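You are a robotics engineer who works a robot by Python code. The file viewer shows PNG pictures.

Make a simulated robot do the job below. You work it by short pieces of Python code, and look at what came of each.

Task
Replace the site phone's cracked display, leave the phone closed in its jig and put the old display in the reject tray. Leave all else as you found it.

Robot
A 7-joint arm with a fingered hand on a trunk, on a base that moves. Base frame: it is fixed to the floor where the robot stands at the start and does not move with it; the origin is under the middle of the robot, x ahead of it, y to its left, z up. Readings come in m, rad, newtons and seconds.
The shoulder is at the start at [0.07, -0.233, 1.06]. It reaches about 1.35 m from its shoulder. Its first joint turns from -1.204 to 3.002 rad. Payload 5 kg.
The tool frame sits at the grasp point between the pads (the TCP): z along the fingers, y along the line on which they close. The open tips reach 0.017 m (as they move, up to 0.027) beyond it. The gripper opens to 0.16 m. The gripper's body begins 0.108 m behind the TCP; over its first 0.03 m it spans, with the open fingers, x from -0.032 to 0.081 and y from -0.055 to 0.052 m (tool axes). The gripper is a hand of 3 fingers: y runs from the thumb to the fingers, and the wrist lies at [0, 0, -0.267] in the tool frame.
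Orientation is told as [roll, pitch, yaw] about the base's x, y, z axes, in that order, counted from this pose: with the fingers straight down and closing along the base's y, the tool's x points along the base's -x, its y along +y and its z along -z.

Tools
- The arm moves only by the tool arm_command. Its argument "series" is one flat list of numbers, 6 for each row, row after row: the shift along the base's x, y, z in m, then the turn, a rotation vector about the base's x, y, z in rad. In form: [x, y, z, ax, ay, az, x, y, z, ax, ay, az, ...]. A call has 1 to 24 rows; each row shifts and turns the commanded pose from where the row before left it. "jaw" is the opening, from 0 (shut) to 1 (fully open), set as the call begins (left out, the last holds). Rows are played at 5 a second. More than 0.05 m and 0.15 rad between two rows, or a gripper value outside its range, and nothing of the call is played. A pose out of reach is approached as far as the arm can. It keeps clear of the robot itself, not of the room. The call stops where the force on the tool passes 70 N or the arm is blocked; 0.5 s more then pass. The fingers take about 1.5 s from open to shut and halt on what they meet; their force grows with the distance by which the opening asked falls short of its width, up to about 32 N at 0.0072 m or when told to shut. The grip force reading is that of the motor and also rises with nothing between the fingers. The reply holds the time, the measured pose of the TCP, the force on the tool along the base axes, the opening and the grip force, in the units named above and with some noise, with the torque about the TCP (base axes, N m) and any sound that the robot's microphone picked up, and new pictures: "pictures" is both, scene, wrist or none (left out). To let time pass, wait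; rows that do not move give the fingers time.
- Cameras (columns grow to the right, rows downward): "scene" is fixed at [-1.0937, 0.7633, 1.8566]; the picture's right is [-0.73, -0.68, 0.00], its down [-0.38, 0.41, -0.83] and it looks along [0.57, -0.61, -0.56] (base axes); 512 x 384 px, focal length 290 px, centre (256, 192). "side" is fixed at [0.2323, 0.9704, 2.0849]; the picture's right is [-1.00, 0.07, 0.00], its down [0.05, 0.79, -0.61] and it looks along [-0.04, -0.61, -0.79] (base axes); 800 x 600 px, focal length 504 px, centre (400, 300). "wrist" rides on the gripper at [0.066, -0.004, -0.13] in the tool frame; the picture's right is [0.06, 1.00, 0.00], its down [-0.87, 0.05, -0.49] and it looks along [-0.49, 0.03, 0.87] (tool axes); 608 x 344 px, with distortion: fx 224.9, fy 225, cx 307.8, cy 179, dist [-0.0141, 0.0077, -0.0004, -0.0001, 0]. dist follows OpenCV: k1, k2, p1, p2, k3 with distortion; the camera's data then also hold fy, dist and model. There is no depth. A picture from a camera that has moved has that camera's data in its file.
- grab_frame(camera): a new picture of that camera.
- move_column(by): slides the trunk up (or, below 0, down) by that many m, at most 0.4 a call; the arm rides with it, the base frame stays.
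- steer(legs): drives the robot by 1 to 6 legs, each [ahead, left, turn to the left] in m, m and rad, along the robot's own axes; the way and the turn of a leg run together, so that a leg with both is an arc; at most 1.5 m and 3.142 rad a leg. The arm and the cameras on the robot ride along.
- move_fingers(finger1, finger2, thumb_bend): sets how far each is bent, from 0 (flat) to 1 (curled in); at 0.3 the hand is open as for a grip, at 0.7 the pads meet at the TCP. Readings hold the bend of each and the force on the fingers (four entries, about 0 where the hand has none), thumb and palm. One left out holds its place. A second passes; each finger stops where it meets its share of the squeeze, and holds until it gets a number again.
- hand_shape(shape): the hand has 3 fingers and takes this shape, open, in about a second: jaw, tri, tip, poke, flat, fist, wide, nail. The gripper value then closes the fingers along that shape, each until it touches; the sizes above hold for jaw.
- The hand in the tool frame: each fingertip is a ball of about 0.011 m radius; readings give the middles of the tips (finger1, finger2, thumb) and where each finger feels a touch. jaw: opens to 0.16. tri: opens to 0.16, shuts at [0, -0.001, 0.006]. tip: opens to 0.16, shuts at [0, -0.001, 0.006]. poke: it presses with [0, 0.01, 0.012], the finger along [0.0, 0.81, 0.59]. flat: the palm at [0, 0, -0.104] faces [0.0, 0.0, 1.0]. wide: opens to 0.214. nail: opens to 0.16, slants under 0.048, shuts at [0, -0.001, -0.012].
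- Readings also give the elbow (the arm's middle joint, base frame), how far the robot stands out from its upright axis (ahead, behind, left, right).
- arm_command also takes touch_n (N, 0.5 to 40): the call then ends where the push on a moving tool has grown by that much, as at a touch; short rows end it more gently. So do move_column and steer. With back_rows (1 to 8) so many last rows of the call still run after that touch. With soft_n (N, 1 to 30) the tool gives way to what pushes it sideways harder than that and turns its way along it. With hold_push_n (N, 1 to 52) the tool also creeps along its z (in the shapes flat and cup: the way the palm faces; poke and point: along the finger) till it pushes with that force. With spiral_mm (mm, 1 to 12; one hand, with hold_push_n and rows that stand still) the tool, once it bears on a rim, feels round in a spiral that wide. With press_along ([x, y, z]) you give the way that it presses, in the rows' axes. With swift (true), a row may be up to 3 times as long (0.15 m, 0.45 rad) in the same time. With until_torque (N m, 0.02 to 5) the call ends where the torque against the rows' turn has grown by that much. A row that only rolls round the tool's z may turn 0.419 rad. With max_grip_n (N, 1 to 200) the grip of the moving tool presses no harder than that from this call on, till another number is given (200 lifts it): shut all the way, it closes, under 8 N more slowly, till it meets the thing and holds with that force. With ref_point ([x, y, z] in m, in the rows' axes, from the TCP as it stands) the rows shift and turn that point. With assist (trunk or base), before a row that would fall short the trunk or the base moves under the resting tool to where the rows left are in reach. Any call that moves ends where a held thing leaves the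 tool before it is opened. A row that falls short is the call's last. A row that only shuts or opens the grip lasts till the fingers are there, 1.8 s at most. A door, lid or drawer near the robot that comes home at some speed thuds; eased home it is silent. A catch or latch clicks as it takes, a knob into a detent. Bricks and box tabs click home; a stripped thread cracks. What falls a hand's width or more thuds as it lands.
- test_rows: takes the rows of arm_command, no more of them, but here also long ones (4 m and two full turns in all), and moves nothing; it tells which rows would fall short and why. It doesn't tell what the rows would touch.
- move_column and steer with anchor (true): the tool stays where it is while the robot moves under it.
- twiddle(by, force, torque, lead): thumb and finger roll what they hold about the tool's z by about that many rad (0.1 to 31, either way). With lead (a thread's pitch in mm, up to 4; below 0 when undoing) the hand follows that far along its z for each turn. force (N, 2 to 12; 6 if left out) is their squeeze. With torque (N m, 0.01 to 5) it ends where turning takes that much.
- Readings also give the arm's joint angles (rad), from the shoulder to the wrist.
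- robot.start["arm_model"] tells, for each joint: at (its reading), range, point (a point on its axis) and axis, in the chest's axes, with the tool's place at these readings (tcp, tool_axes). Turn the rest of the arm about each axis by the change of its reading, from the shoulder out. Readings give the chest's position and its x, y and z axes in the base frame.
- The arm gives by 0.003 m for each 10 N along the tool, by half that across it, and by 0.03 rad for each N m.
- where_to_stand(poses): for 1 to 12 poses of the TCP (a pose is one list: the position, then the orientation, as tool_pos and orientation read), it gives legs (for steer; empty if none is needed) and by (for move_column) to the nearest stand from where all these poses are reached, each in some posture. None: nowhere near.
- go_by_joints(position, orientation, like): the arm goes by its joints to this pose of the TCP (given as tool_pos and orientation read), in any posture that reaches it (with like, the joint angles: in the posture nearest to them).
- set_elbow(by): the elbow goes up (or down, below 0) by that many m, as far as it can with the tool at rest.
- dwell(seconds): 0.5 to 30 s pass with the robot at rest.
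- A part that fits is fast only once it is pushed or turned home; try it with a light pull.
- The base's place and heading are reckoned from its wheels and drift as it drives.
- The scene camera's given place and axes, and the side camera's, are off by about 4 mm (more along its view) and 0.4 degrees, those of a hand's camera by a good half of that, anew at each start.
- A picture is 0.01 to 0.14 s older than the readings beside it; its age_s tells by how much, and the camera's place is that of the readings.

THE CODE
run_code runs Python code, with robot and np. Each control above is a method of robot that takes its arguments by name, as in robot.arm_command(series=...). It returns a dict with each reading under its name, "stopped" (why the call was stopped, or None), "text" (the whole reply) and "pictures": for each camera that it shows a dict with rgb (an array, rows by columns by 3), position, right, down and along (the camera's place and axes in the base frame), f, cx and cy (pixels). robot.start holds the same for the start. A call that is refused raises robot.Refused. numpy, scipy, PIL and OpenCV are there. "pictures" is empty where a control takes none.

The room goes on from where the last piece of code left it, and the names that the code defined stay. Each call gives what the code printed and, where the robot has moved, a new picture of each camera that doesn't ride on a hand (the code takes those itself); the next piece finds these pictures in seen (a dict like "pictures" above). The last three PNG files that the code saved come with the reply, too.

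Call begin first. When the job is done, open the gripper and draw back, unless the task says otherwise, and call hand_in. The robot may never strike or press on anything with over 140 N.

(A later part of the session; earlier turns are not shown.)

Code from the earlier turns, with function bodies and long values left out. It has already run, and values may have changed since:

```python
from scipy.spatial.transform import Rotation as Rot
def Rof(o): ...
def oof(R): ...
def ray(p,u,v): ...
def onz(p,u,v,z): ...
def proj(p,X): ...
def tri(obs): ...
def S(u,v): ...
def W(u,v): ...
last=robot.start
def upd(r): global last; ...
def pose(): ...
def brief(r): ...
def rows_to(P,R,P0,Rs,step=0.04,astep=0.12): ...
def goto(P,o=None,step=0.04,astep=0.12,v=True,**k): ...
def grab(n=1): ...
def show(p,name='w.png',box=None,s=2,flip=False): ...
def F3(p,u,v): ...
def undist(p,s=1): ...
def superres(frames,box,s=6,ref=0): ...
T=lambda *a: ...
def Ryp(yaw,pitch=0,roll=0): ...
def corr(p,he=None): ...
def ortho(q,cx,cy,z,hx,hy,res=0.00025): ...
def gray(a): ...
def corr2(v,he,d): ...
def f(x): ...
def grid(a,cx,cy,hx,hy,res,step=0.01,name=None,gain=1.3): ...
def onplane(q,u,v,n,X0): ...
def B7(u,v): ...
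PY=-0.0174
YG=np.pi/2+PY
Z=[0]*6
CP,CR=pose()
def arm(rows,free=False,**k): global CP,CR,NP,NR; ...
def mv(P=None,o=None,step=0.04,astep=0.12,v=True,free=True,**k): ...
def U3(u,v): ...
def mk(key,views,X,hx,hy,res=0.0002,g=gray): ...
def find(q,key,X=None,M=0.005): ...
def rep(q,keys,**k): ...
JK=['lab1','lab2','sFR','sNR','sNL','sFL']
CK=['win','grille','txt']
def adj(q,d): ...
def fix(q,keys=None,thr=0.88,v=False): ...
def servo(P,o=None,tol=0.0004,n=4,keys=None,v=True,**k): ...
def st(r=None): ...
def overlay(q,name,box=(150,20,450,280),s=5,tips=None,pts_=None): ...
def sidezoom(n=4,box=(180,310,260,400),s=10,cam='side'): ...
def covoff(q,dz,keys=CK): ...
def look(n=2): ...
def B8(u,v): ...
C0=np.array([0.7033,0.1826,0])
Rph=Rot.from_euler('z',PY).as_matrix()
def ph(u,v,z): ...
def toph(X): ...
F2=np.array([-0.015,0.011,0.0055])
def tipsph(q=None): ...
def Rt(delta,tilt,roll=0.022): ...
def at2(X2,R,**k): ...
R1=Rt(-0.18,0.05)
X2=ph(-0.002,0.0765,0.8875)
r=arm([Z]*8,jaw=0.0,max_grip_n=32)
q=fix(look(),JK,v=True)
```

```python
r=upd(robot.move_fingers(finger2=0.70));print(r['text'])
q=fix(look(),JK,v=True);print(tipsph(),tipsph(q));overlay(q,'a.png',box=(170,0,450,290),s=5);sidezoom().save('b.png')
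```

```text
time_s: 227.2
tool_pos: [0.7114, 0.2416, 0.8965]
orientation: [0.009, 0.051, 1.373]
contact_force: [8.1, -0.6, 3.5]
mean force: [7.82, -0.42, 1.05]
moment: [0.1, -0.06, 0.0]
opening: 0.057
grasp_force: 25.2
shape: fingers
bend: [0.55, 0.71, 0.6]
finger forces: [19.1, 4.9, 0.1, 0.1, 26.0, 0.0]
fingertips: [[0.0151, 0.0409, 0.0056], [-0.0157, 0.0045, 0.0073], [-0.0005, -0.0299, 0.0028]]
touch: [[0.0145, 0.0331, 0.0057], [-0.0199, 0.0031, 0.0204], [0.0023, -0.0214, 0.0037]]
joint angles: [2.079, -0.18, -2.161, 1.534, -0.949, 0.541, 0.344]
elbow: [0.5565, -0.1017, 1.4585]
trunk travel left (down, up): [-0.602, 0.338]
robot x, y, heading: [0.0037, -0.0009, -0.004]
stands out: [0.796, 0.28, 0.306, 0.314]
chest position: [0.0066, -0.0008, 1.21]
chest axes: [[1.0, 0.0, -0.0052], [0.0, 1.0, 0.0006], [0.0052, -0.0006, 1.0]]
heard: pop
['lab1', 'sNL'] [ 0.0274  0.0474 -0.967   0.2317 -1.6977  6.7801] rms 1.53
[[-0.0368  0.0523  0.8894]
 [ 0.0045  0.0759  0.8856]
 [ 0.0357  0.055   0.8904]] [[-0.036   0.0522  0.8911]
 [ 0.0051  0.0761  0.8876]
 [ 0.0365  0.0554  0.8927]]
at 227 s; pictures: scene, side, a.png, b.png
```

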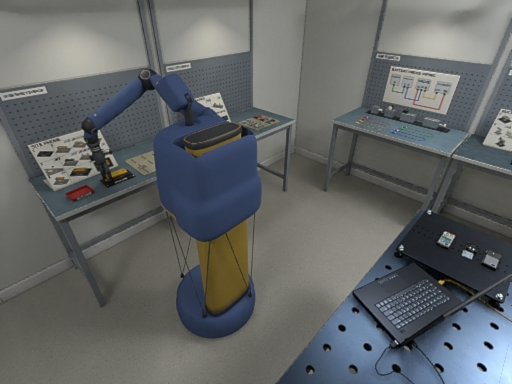

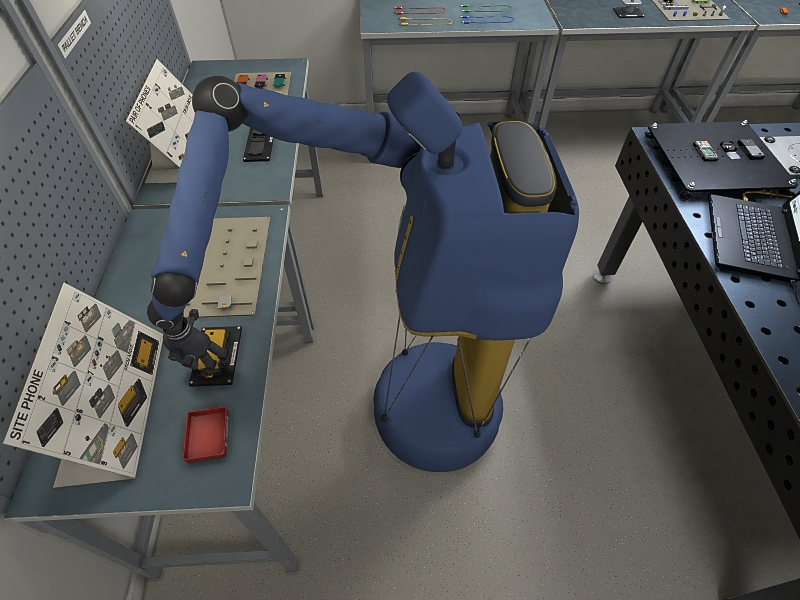

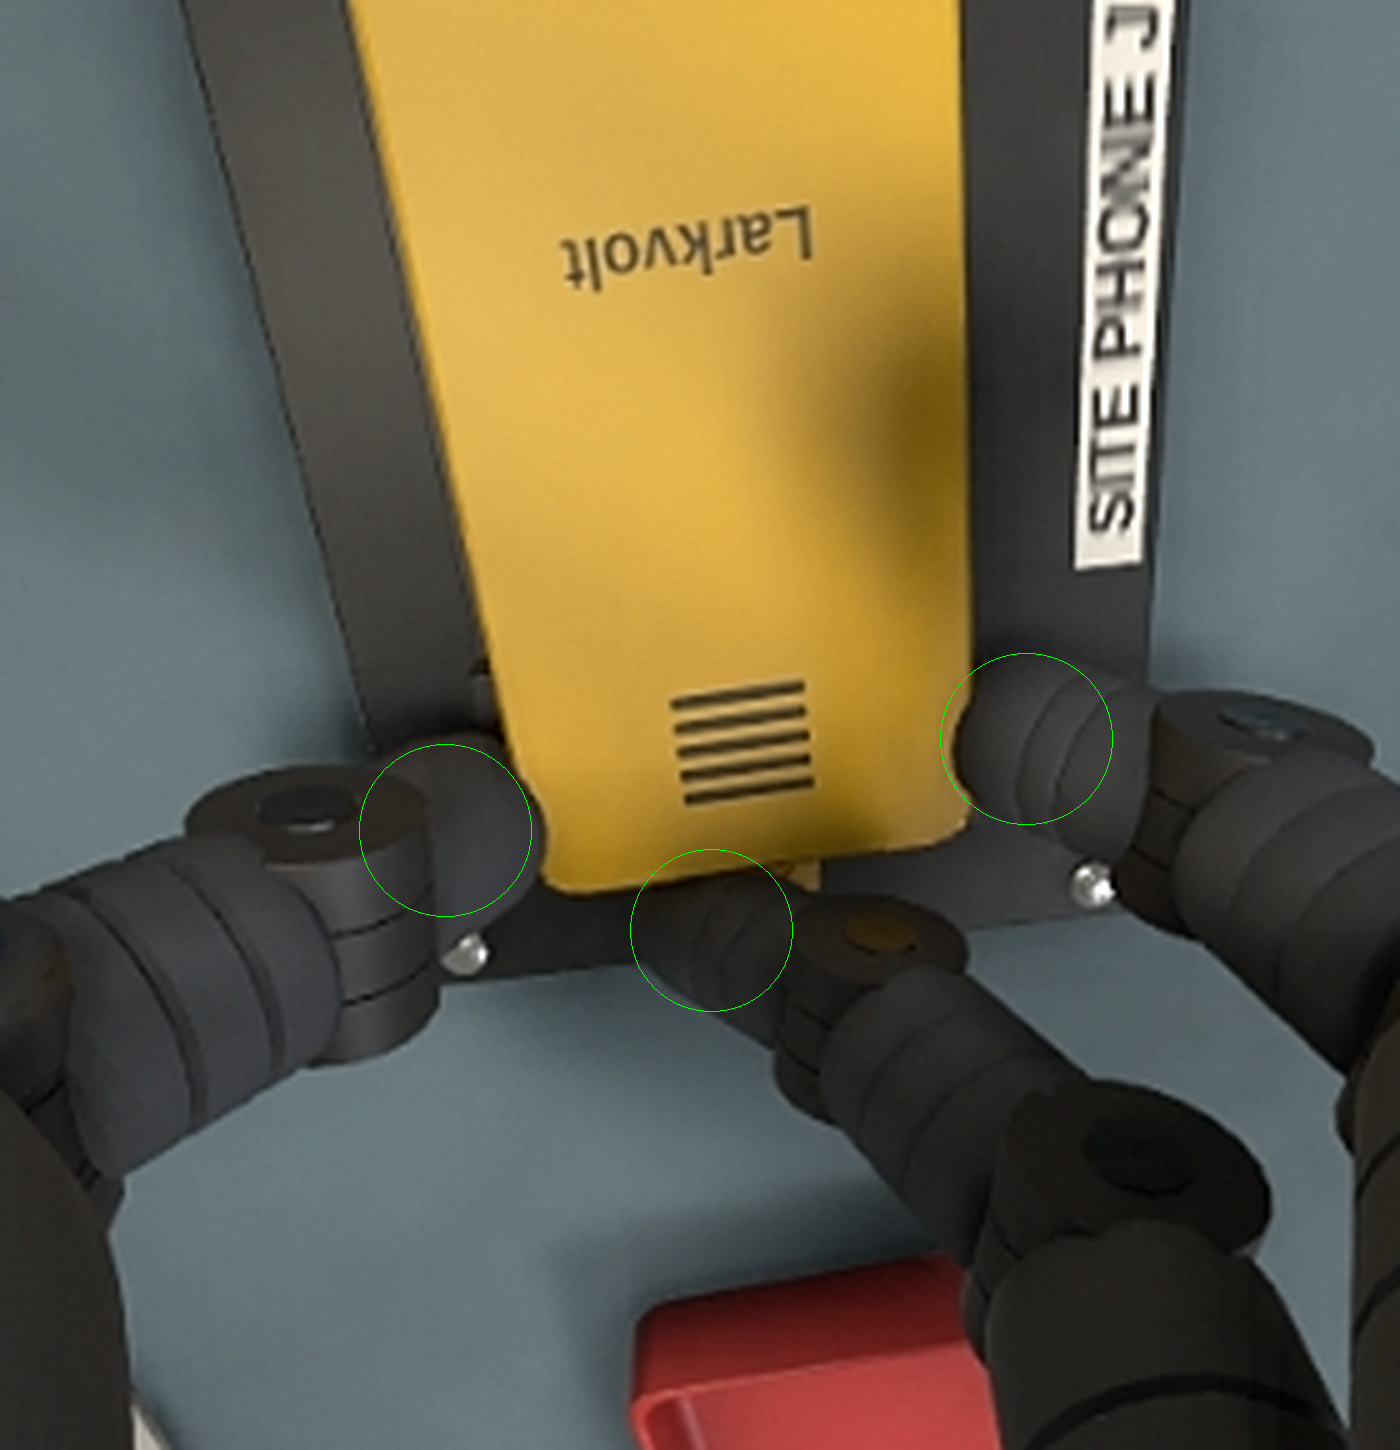

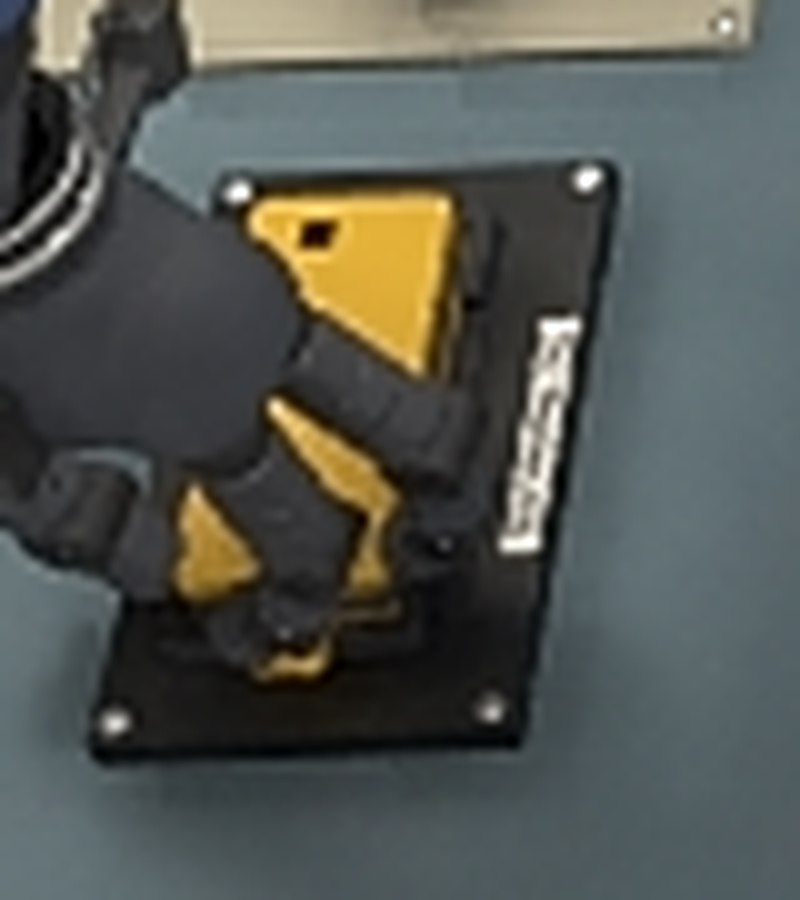

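```python
r=arm([[0.0015,0,0.0012,0,0,0],Z,Z]);st();print(r['fingertips'],r.get('touch'))
r=arm([Z]*3,jaw=0.5);st()
mv(CP+[0,0,0.035],step=0.015,free=False)
mv([0.7036,0.1826,0.94],[0,0,YG],jaw=0.45,v=False)
q=fix(look(),JK,v=True);rep(q,CK);show(q,'a.png',box=(170,0,450,250),s=5)
sidezoom().save('b.png')
```

```text
pos [0.7113, 0.244, 0.898] [0.013, 0.049, 1.378] F [2.22, -1.54, 5.49] M [0.16, 0.07, 0.16] open 0.0572 gf 23.6 ff [18.6, 7.3, 0.1, 0.1, 21.3, 0.1] stop None {}
[[0.0151, 0.0426, 0.0073], [-0.0161, 0.0009, 0.0112], [0.0004, -0.0273, 0.0029]] [[0.0144, 0.0364, 0.006], [-0.0208, 0.0015, 0.0224], [0.0018, -0.0196, 0.0046]]
pos [0.711, 0.2418, 0.8955] [0.013, 0.053, 1.375] F [0.71, -0.34, 1.62] M [-0.01, 0.02, 0.03] open 0.0811 gf 0.1 ff [0.0, 0.0, 0.0, 0.0, 0.0, 0.0] stop None {}
t 231.9 pos [0.7116, 0.2427, 0.9317] ori [0.013, 0.053, 1.375] F [0.9, 0.2, 0.6] M [0.01, -0.02, 0.01] open 0.0811 gf 0.0 stop None
['lab1', 'lab2', 'sNR', 'sNL', 'sFL'] [ 1.1509 -0.5742 -0.0513 -1.5099 -1.5939 -0.3205] rms 0.36
win(-0.7,0.5|0.98) grille(-0.8,0.5|0.96) txt(-0.7,0.5|0.84)
at 233 s; pictures: scene, side, a.png, b.png
```

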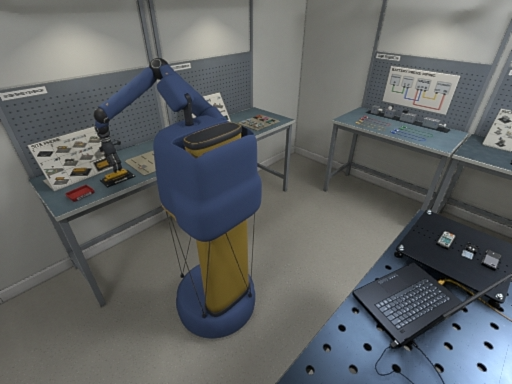

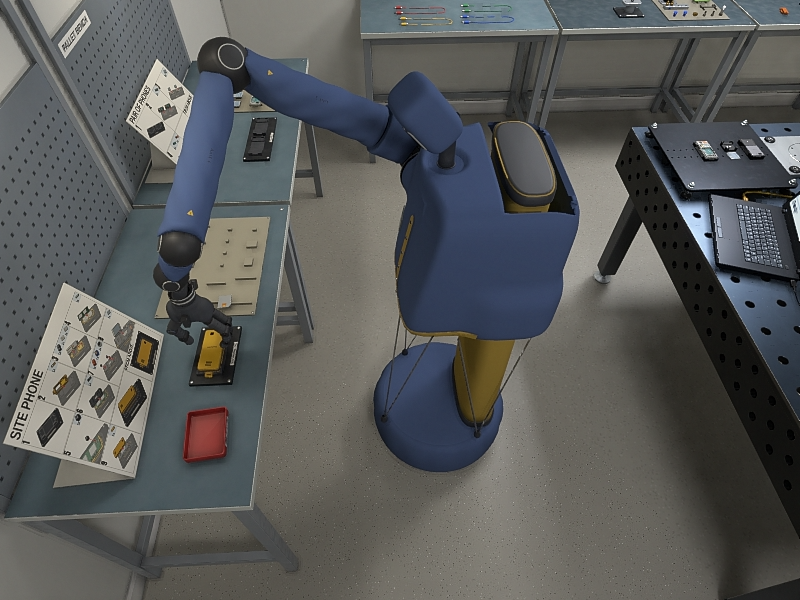

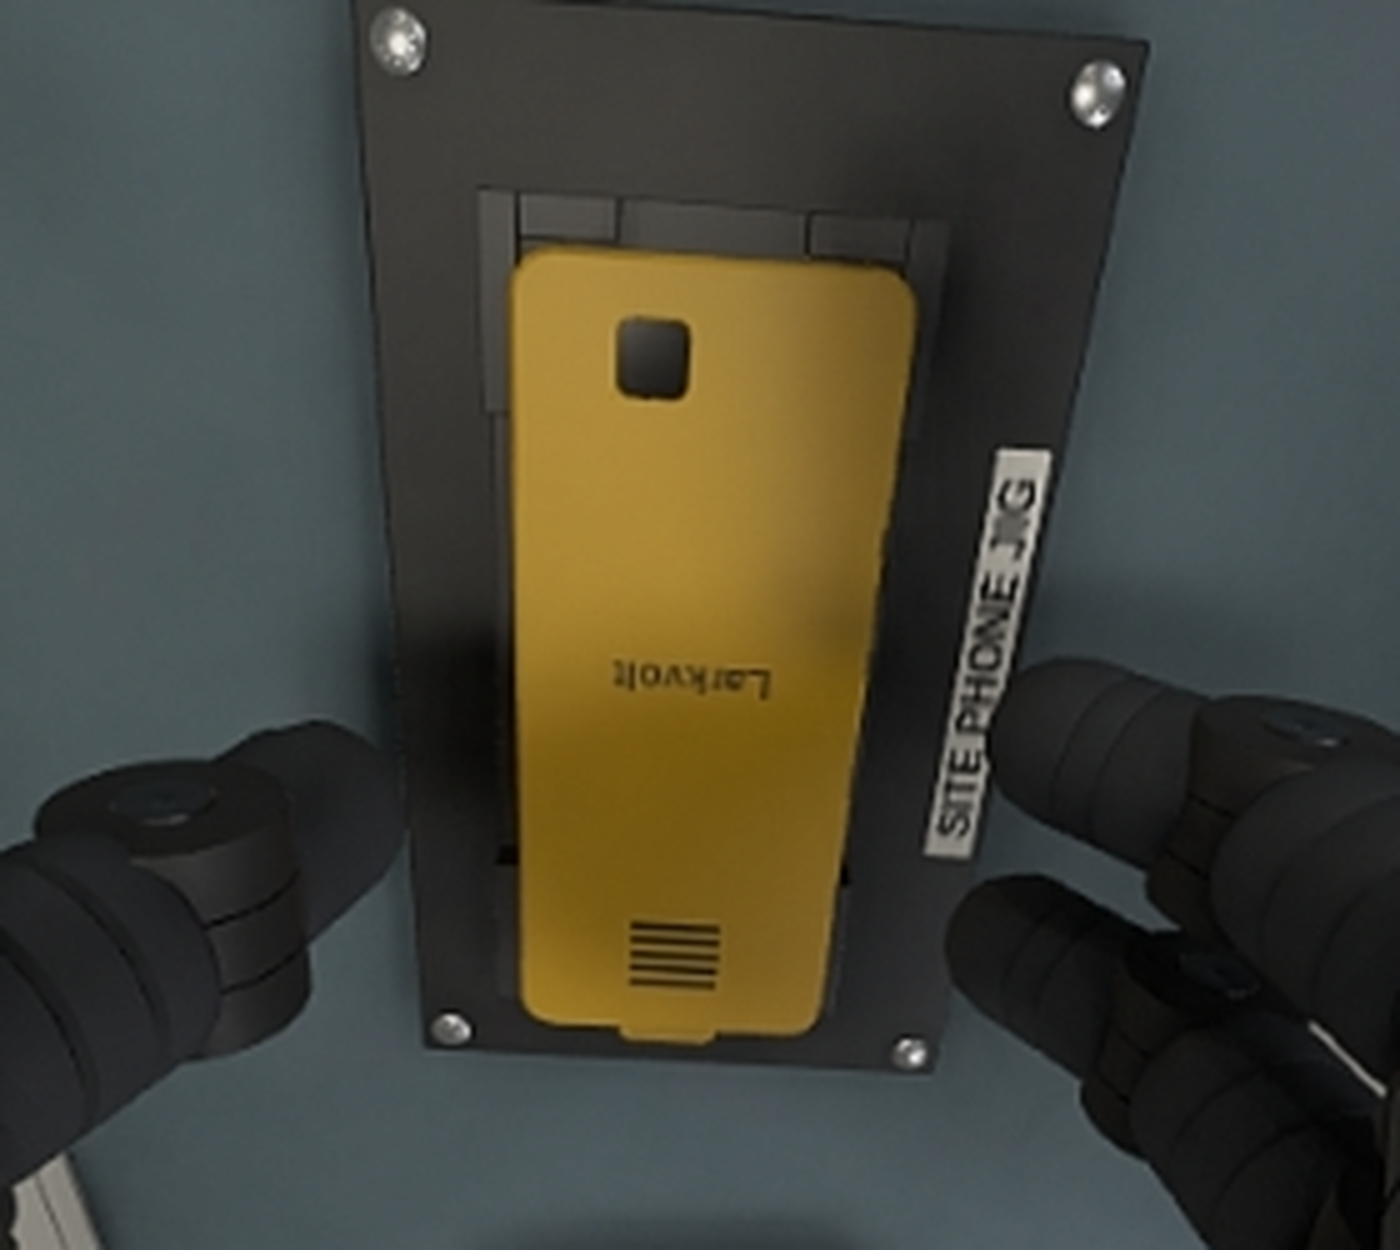

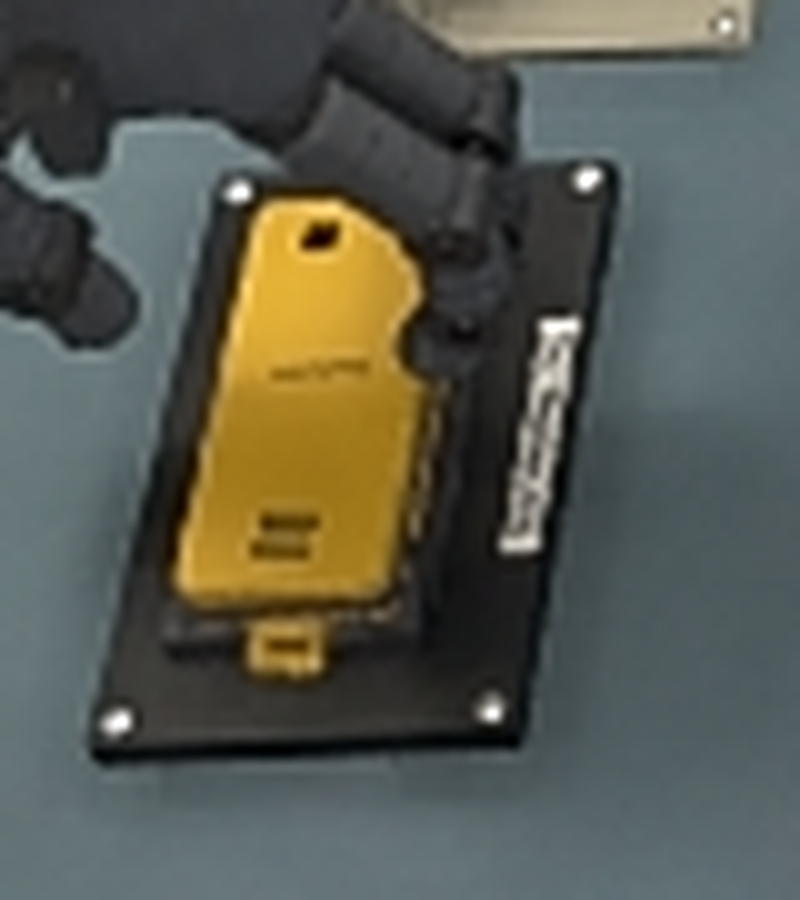

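```python
def st(r=None):
    r=r or last
    h=[l for l in r['text'].split('\n') if l.startswith('heard')]
    print('pos',r['tool_pos'],r['orientation'],'F',r.get('mean force',r['contact_force']),'M',r['moment'],'open',r['opening'],'gf',r['grasp_force'],'ff',[r['finger forces'][i] for i in(0,1,4)],r['stopped'] or '',*h)
_arm=arm
def arm(rows,free=False,**k):
    r=_arm(rows,free=free,**k)
    for l in r['text'].split('\n'):
        if l.startswith('heard'): print('>>>',l)
    return r
def weigh(s=3):
    r=upd(robot.dwell(seconds=s));return np.array(r['mean force'])
mv([0.7033,0.1830,0.8948],step=0.02,v=False)
w0_=weigh();print('tare',w0_)
q=fix(look(),JK,v=True);print(q['tp'],CP)
r=arm([Z]*10,jaw=0.0,max_grip_n=7);st();print(last['fingertips'],last.get('touch'))
qcov=fix(look(),JK,v=True);print(qcov['tp']);rep(qcov,CK);Pcov=CP.copy()
for i in range(3):
    r=arm([[0,0,0.0015,0,0,0],Z,Z,Z]);st()
print('weight',weigh()-w0_)
sidezoom().save('b.png')
```

```text
tare [ 0.05 -0.15 -0.07]
['sNR', 'sNL', 'sFL'] [ 0.9451  0.6093  0.3352  2.3049 -1.6028 -1.0917] rms 0.18
[0.7022 0.1828 0.8953] [0.7033 0.183  0.8948]
pos [0.7027, 0.1832, 0.8952] [0.0, -0.004, 1.551] F [0.65, -0.02, 0.05] M [-0.02, -0.03, 0.03] open 0.0531 gf 7.3 ff [2.5, 2.5, 6.2] 
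[[0.0151, 0.0358, 0.0057], [-0.0145, 0.0367, 0.0063], [-0.0003, -0.0377, 0.0052]] [[0.0151, 0.0272, 0.0063], [-0.0147, 0.0274, 0.0058], [-0.0004, -0.0294, 0.0064]]
['lab2', 'sNR', 'sNL', 'sFL'] [ 1.1133  0.8105  0.5137  0.096  -0.8176 -0.3295] rms 0.5
[0.7025 0.183  0.8955]
win(-1.0,0.5|0.98) grille(-1.0,0.6|0.96) txt(-1.0,0.5|0.90)
pos [0.7025, 0.183, 0.8972] [0.0, -0.004, 1.551] F [0.07, 0.1, 0.31] M [0.03, -0.03, 0.01] open 0.0531 gf 7.1 ff [3.0, 2.9, 5.8] 
pos [0.7028, 0.1828, 0.8993] [0.0, -0.004, 1.551] F [-0.12, -0.43, -0.52] M [0.0, -0.02, 0.01] open 0.0531 gf 7.6 ff [3.1, 3.0, 5.9] 
pos [0.7034, 0.1819, 0.8993] [0.0, -0.004, 1.551] F [-0.07, 0.31, 0.21] M [0.02, -0.03, 0.01] open 0.0531 gf 7.2 ff [2.9, 3.0, 5.9] 
weight [-0.22  0.39 -0.06]
at 246 s; pictures: scene, side, b.png
```

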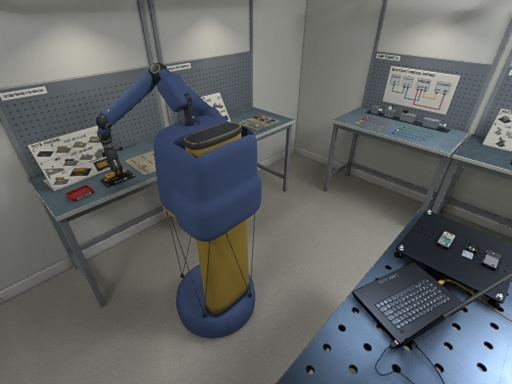

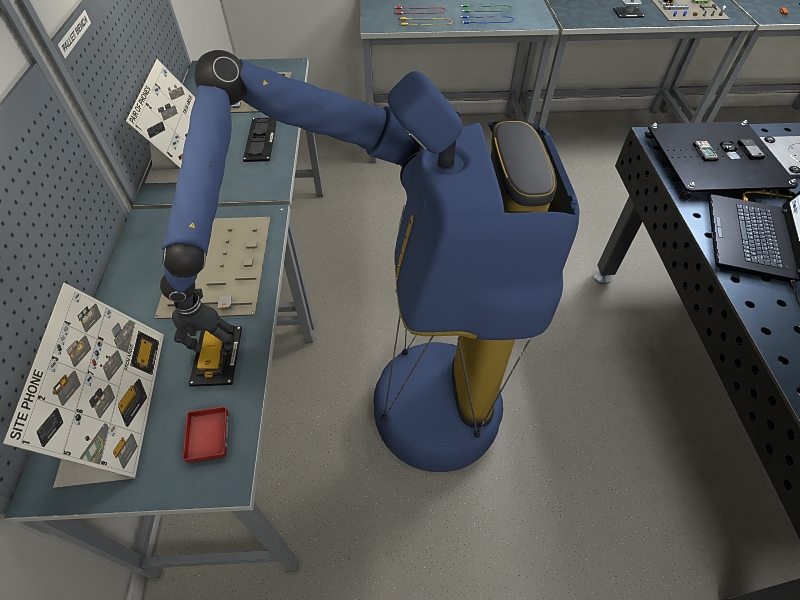

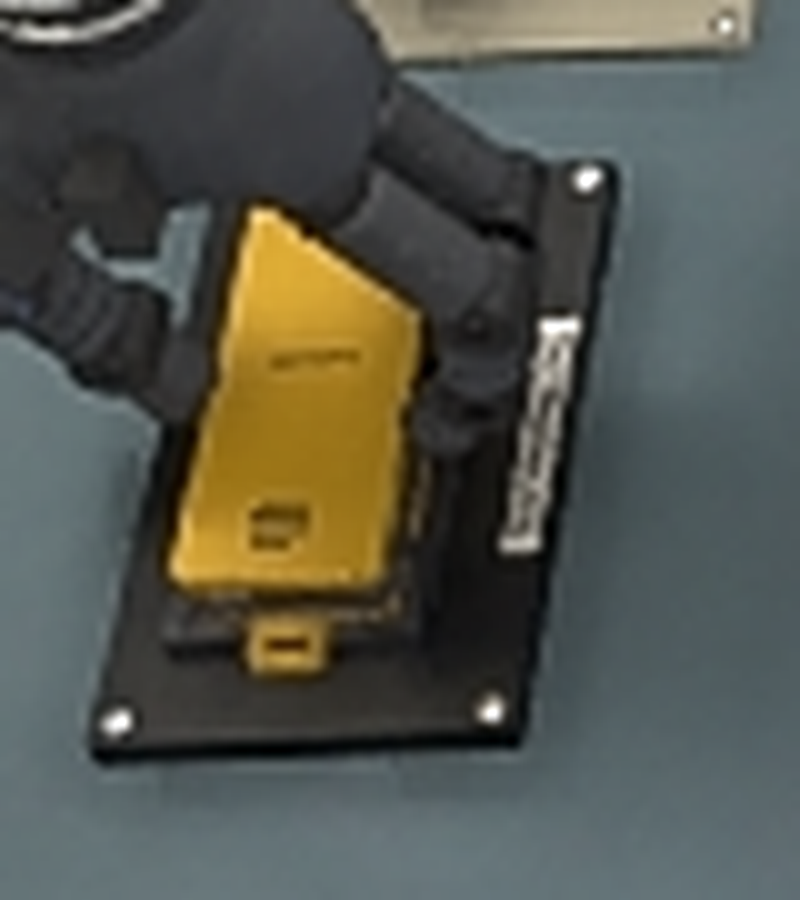

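```python
mv(CP+[0,0,0.012],step=0.003,v=False);st()
mv(CP+[0,0,0.04],step=0.02,v=False)
mv([0.72,0.0,0.95],step=0.03,v=False)
mv([0.836,-0.303,0.93],step=0.03)
mv([0.836,-0.303,0.885],step=0.015);print(last['joint angles'])
q=look();overlay(q,'a.png',box=(150,0,450,290),s=4)
def lower(zmin,thr=1.2,step=0.0008,n=30,verbose=True):
    for i in range(n):
        if CP[2]-step<zmin-1e-6: break
        r=arm([[0,0,-step,0,0,0],Z,Z,Z])
        if verbose: print('%.4f'%CP[2],end=' ');st()
        if r['stopped'] or r['mean force'][2]>thr: return True
    return False
mv([0.836,-0.303,0.879],step=0.003,v=False);st()
lower(0.872)
```

```text
pos [0.7031, 0.1824, 0.9119] [0.0, -0.004, 1.551] F [0.7, 0.3, -1.6] M [0.0, 0.01, -0.02] open 0.0531 gf 7.2 ff [3.1, 3.0, 5.9] 
t 253.2 pos [0.8362, -0.3032, 0.9319] ori [0.0, -0.004, 1.551] F [-0.1, -0.7, 1.4] M [-0.01, 0.0, 0.05] open 0.0527 gf 7.3 stop None
t 254.6 pos [0.8363, -0.3025, 0.8855] ori [0.0, -0.004, 1.551] F [-0.4, -0.4, 0.1] M [-0.01, 0.0, 0.01] open 0.0527 gf 7.2 stop None
[2.005, 0.644, -2.213, 1.63, -1.178, 0.314, -0.613]
pos [0.8359, -0.3031, 0.8786] [0.0, -0.004, 1.551] F [0.1, -0.3, 0.4] M [-0.02, -0.01, 0.03] open 0.0527 gf 7.0 ff [3.0, 2.9, 5.9] 
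0.8782 pos [0.8359, -0.303, 0.8786] [0.0, -0.004, 1.551] F [0.0, -0.02, -0.07] M [0.0, 0.02, -0.05] open 0.0527 gf 7.3 ff [2.9, 2.9, 5.8] 
0.8774 pos [0.8354, -0.3045, 0.8782] [0.0, -0.004, 1.551] F [-0.36, 0.16, -0.2] M [0.03, 0.01, 0.0] open 0.0527 gf 7.2 ff [3.0, 3.0, 5.9] 
0.8766 pos [0.8348, -0.3027, 0.8772] [-0.002, -0.004, 1.551] F [0.18, -0.1, 0.75] M [0.04, -0.06, 0.05] open 0.0527 gf 6.5 ff [3.1, 3.1, 6.0] 
0.8758 pos [0.8349, -0.3027, 0.8772] [-0.002, -0.004, 1.551] F [-0.25, 0.4, 1.44] M [-0.02, -0.01, 0.03] open 0.0527 gf 7.1 ff [3.2, 3.2, 6.1]
at 260 s; pictures: scene, side, a.png
```

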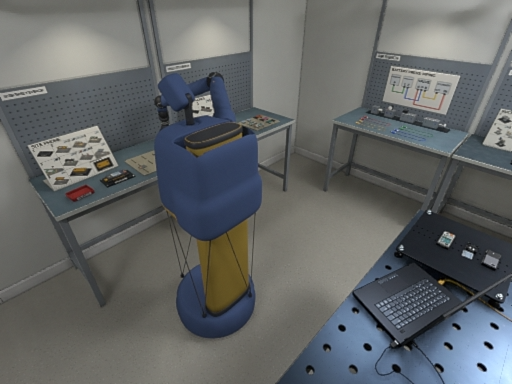

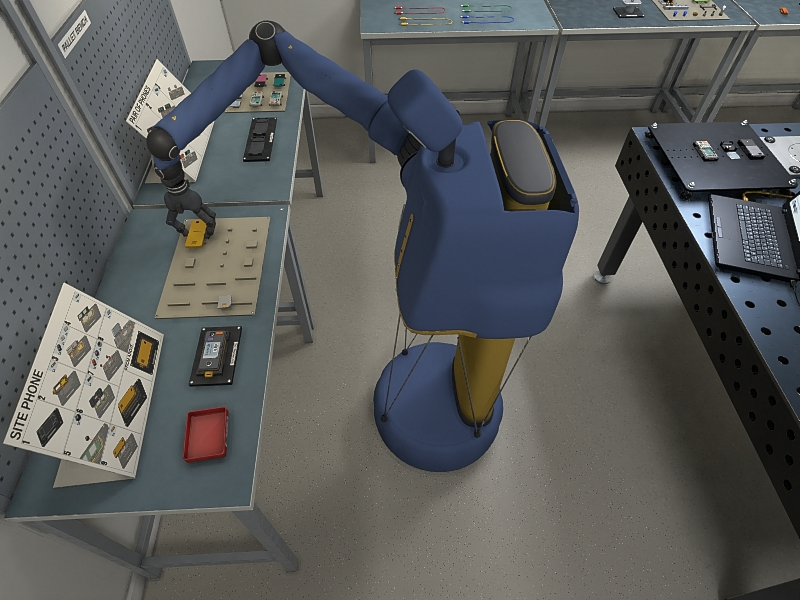

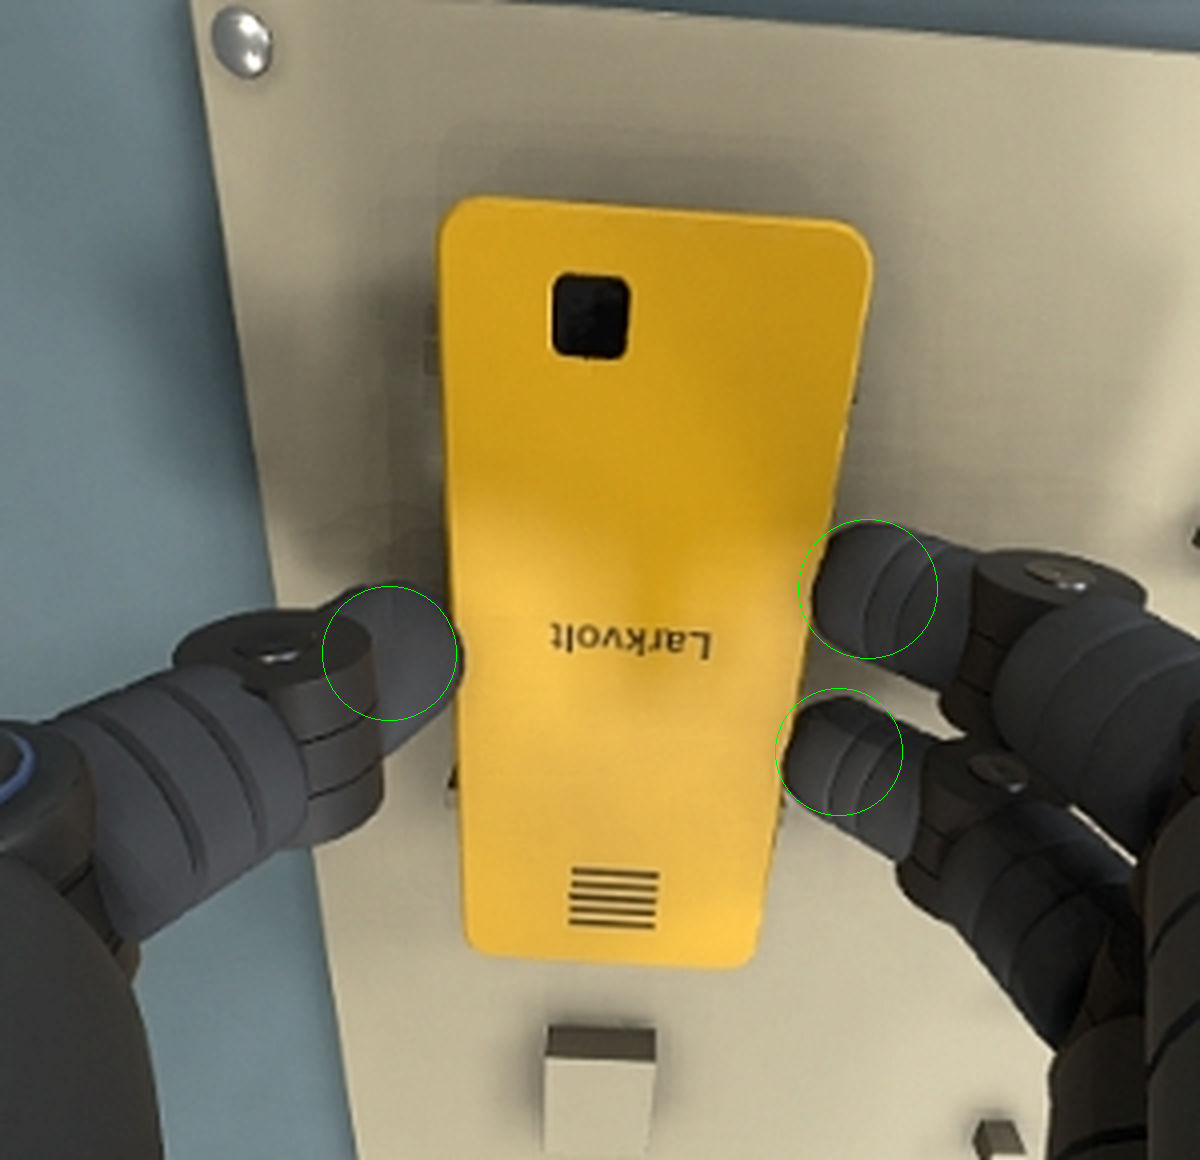

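```python
print(last.get('touch'))
arm([[0,0,0.0006,0,0,0],Z]);PcovRest=CP.copy();qcovRest=look()
arm([Z]*3,jaw=0.45);st()
mv(CP+[0,0,0.06],step=0.02,v=False)
mv([0.72,0.05,0.96],v=False,jaw=1.0)
def survey(views):
    out=[]
    for P,y,pt_,rl in views:
        r=mv(P,Ryp(y,pt_,rl),v=False)
        if r['stopped']: break
        out.append(fix(look(3),JK,v=True))
    return out
V1=survey([((0.703,0.16,0.925),YG,0.35,0),((0.703,0.19,0.925),YG,0,0),((0.70,0.19,0.95),0.7,0.2,0),((0.70,0.183,0.93),0,0.4,0),((0.705,0.183,0.935),0,-0.55,0)])
def og(q,z,name=None,cx=0.703,cy=0.187,hx=0.045,hy=0.085,res=0.0001,gain=1.9,step=0.01):
    return grid(ortho(q,cx,cy,z,hx,hy,res),cx,cy,hx,hy,res,gain=gain,name=name,step=step)
og(V1[0],0.886,'a.png');og(V1[3],0.886,'b.png')
def showg(q,name,box,s,gain=1.8,flip=False):
    p=dict(q);p['rgb']=np.clip(q['rgb']*gain,0,255).astype(np.uint8);show(p,name,box,s,flip)
showg(V1[4],'c.png',(180,70,430,210),7,flip=True)
```

```text
[[0.015, 0.0274, 0.006], [-0.0145, 0.0285, 0.0059], [-0.001, -0.0281, 0.0047]]
pos [0.8349, -0.3028, 0.8768] [0.0, -0.004, 1.551] F [-0.16, 0.18, 0.57] M [-0.02, 0.0, -0.02] open 0.0714 gf 0.1 ff [0.1, 0.1, 0.1] 
['lab1', 'lab2', 'sFR', 'sNR', 'sNL', 'sFL'] [ 0.7627 -0.2328 -0.2948 -1.6258 -0.6036 -1.1556] rms 0.27
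['lab1', 'lab2', 'sNL', 'sFL'] [ 0.883   0.3301 -0.8777 -0.5265 -1.2542  0.4128] rms 0.43
['lab1', 'lab2', 'sFR', 'sNR', 'sNL', 'sFL'] [ 0.5169 -0.6149  0.2599 -2.3582 -0.3941  0.5578] rms 0.37
['lab1', 'lab2', 'sFR', 'sNR', 'sNL', 'sFL'] [ 0.7887 -0.921  -0.5815 -3.1353 -0.2479 -0.2758] rms 0.65
['lab1', 'sFR'] [ 0.5983 -0.3921  0.3444 -1.7117 -1.6575  0.5697] rms 0.15
at 276 s; pictures: scene, side, a.png, b.png, c.png
```

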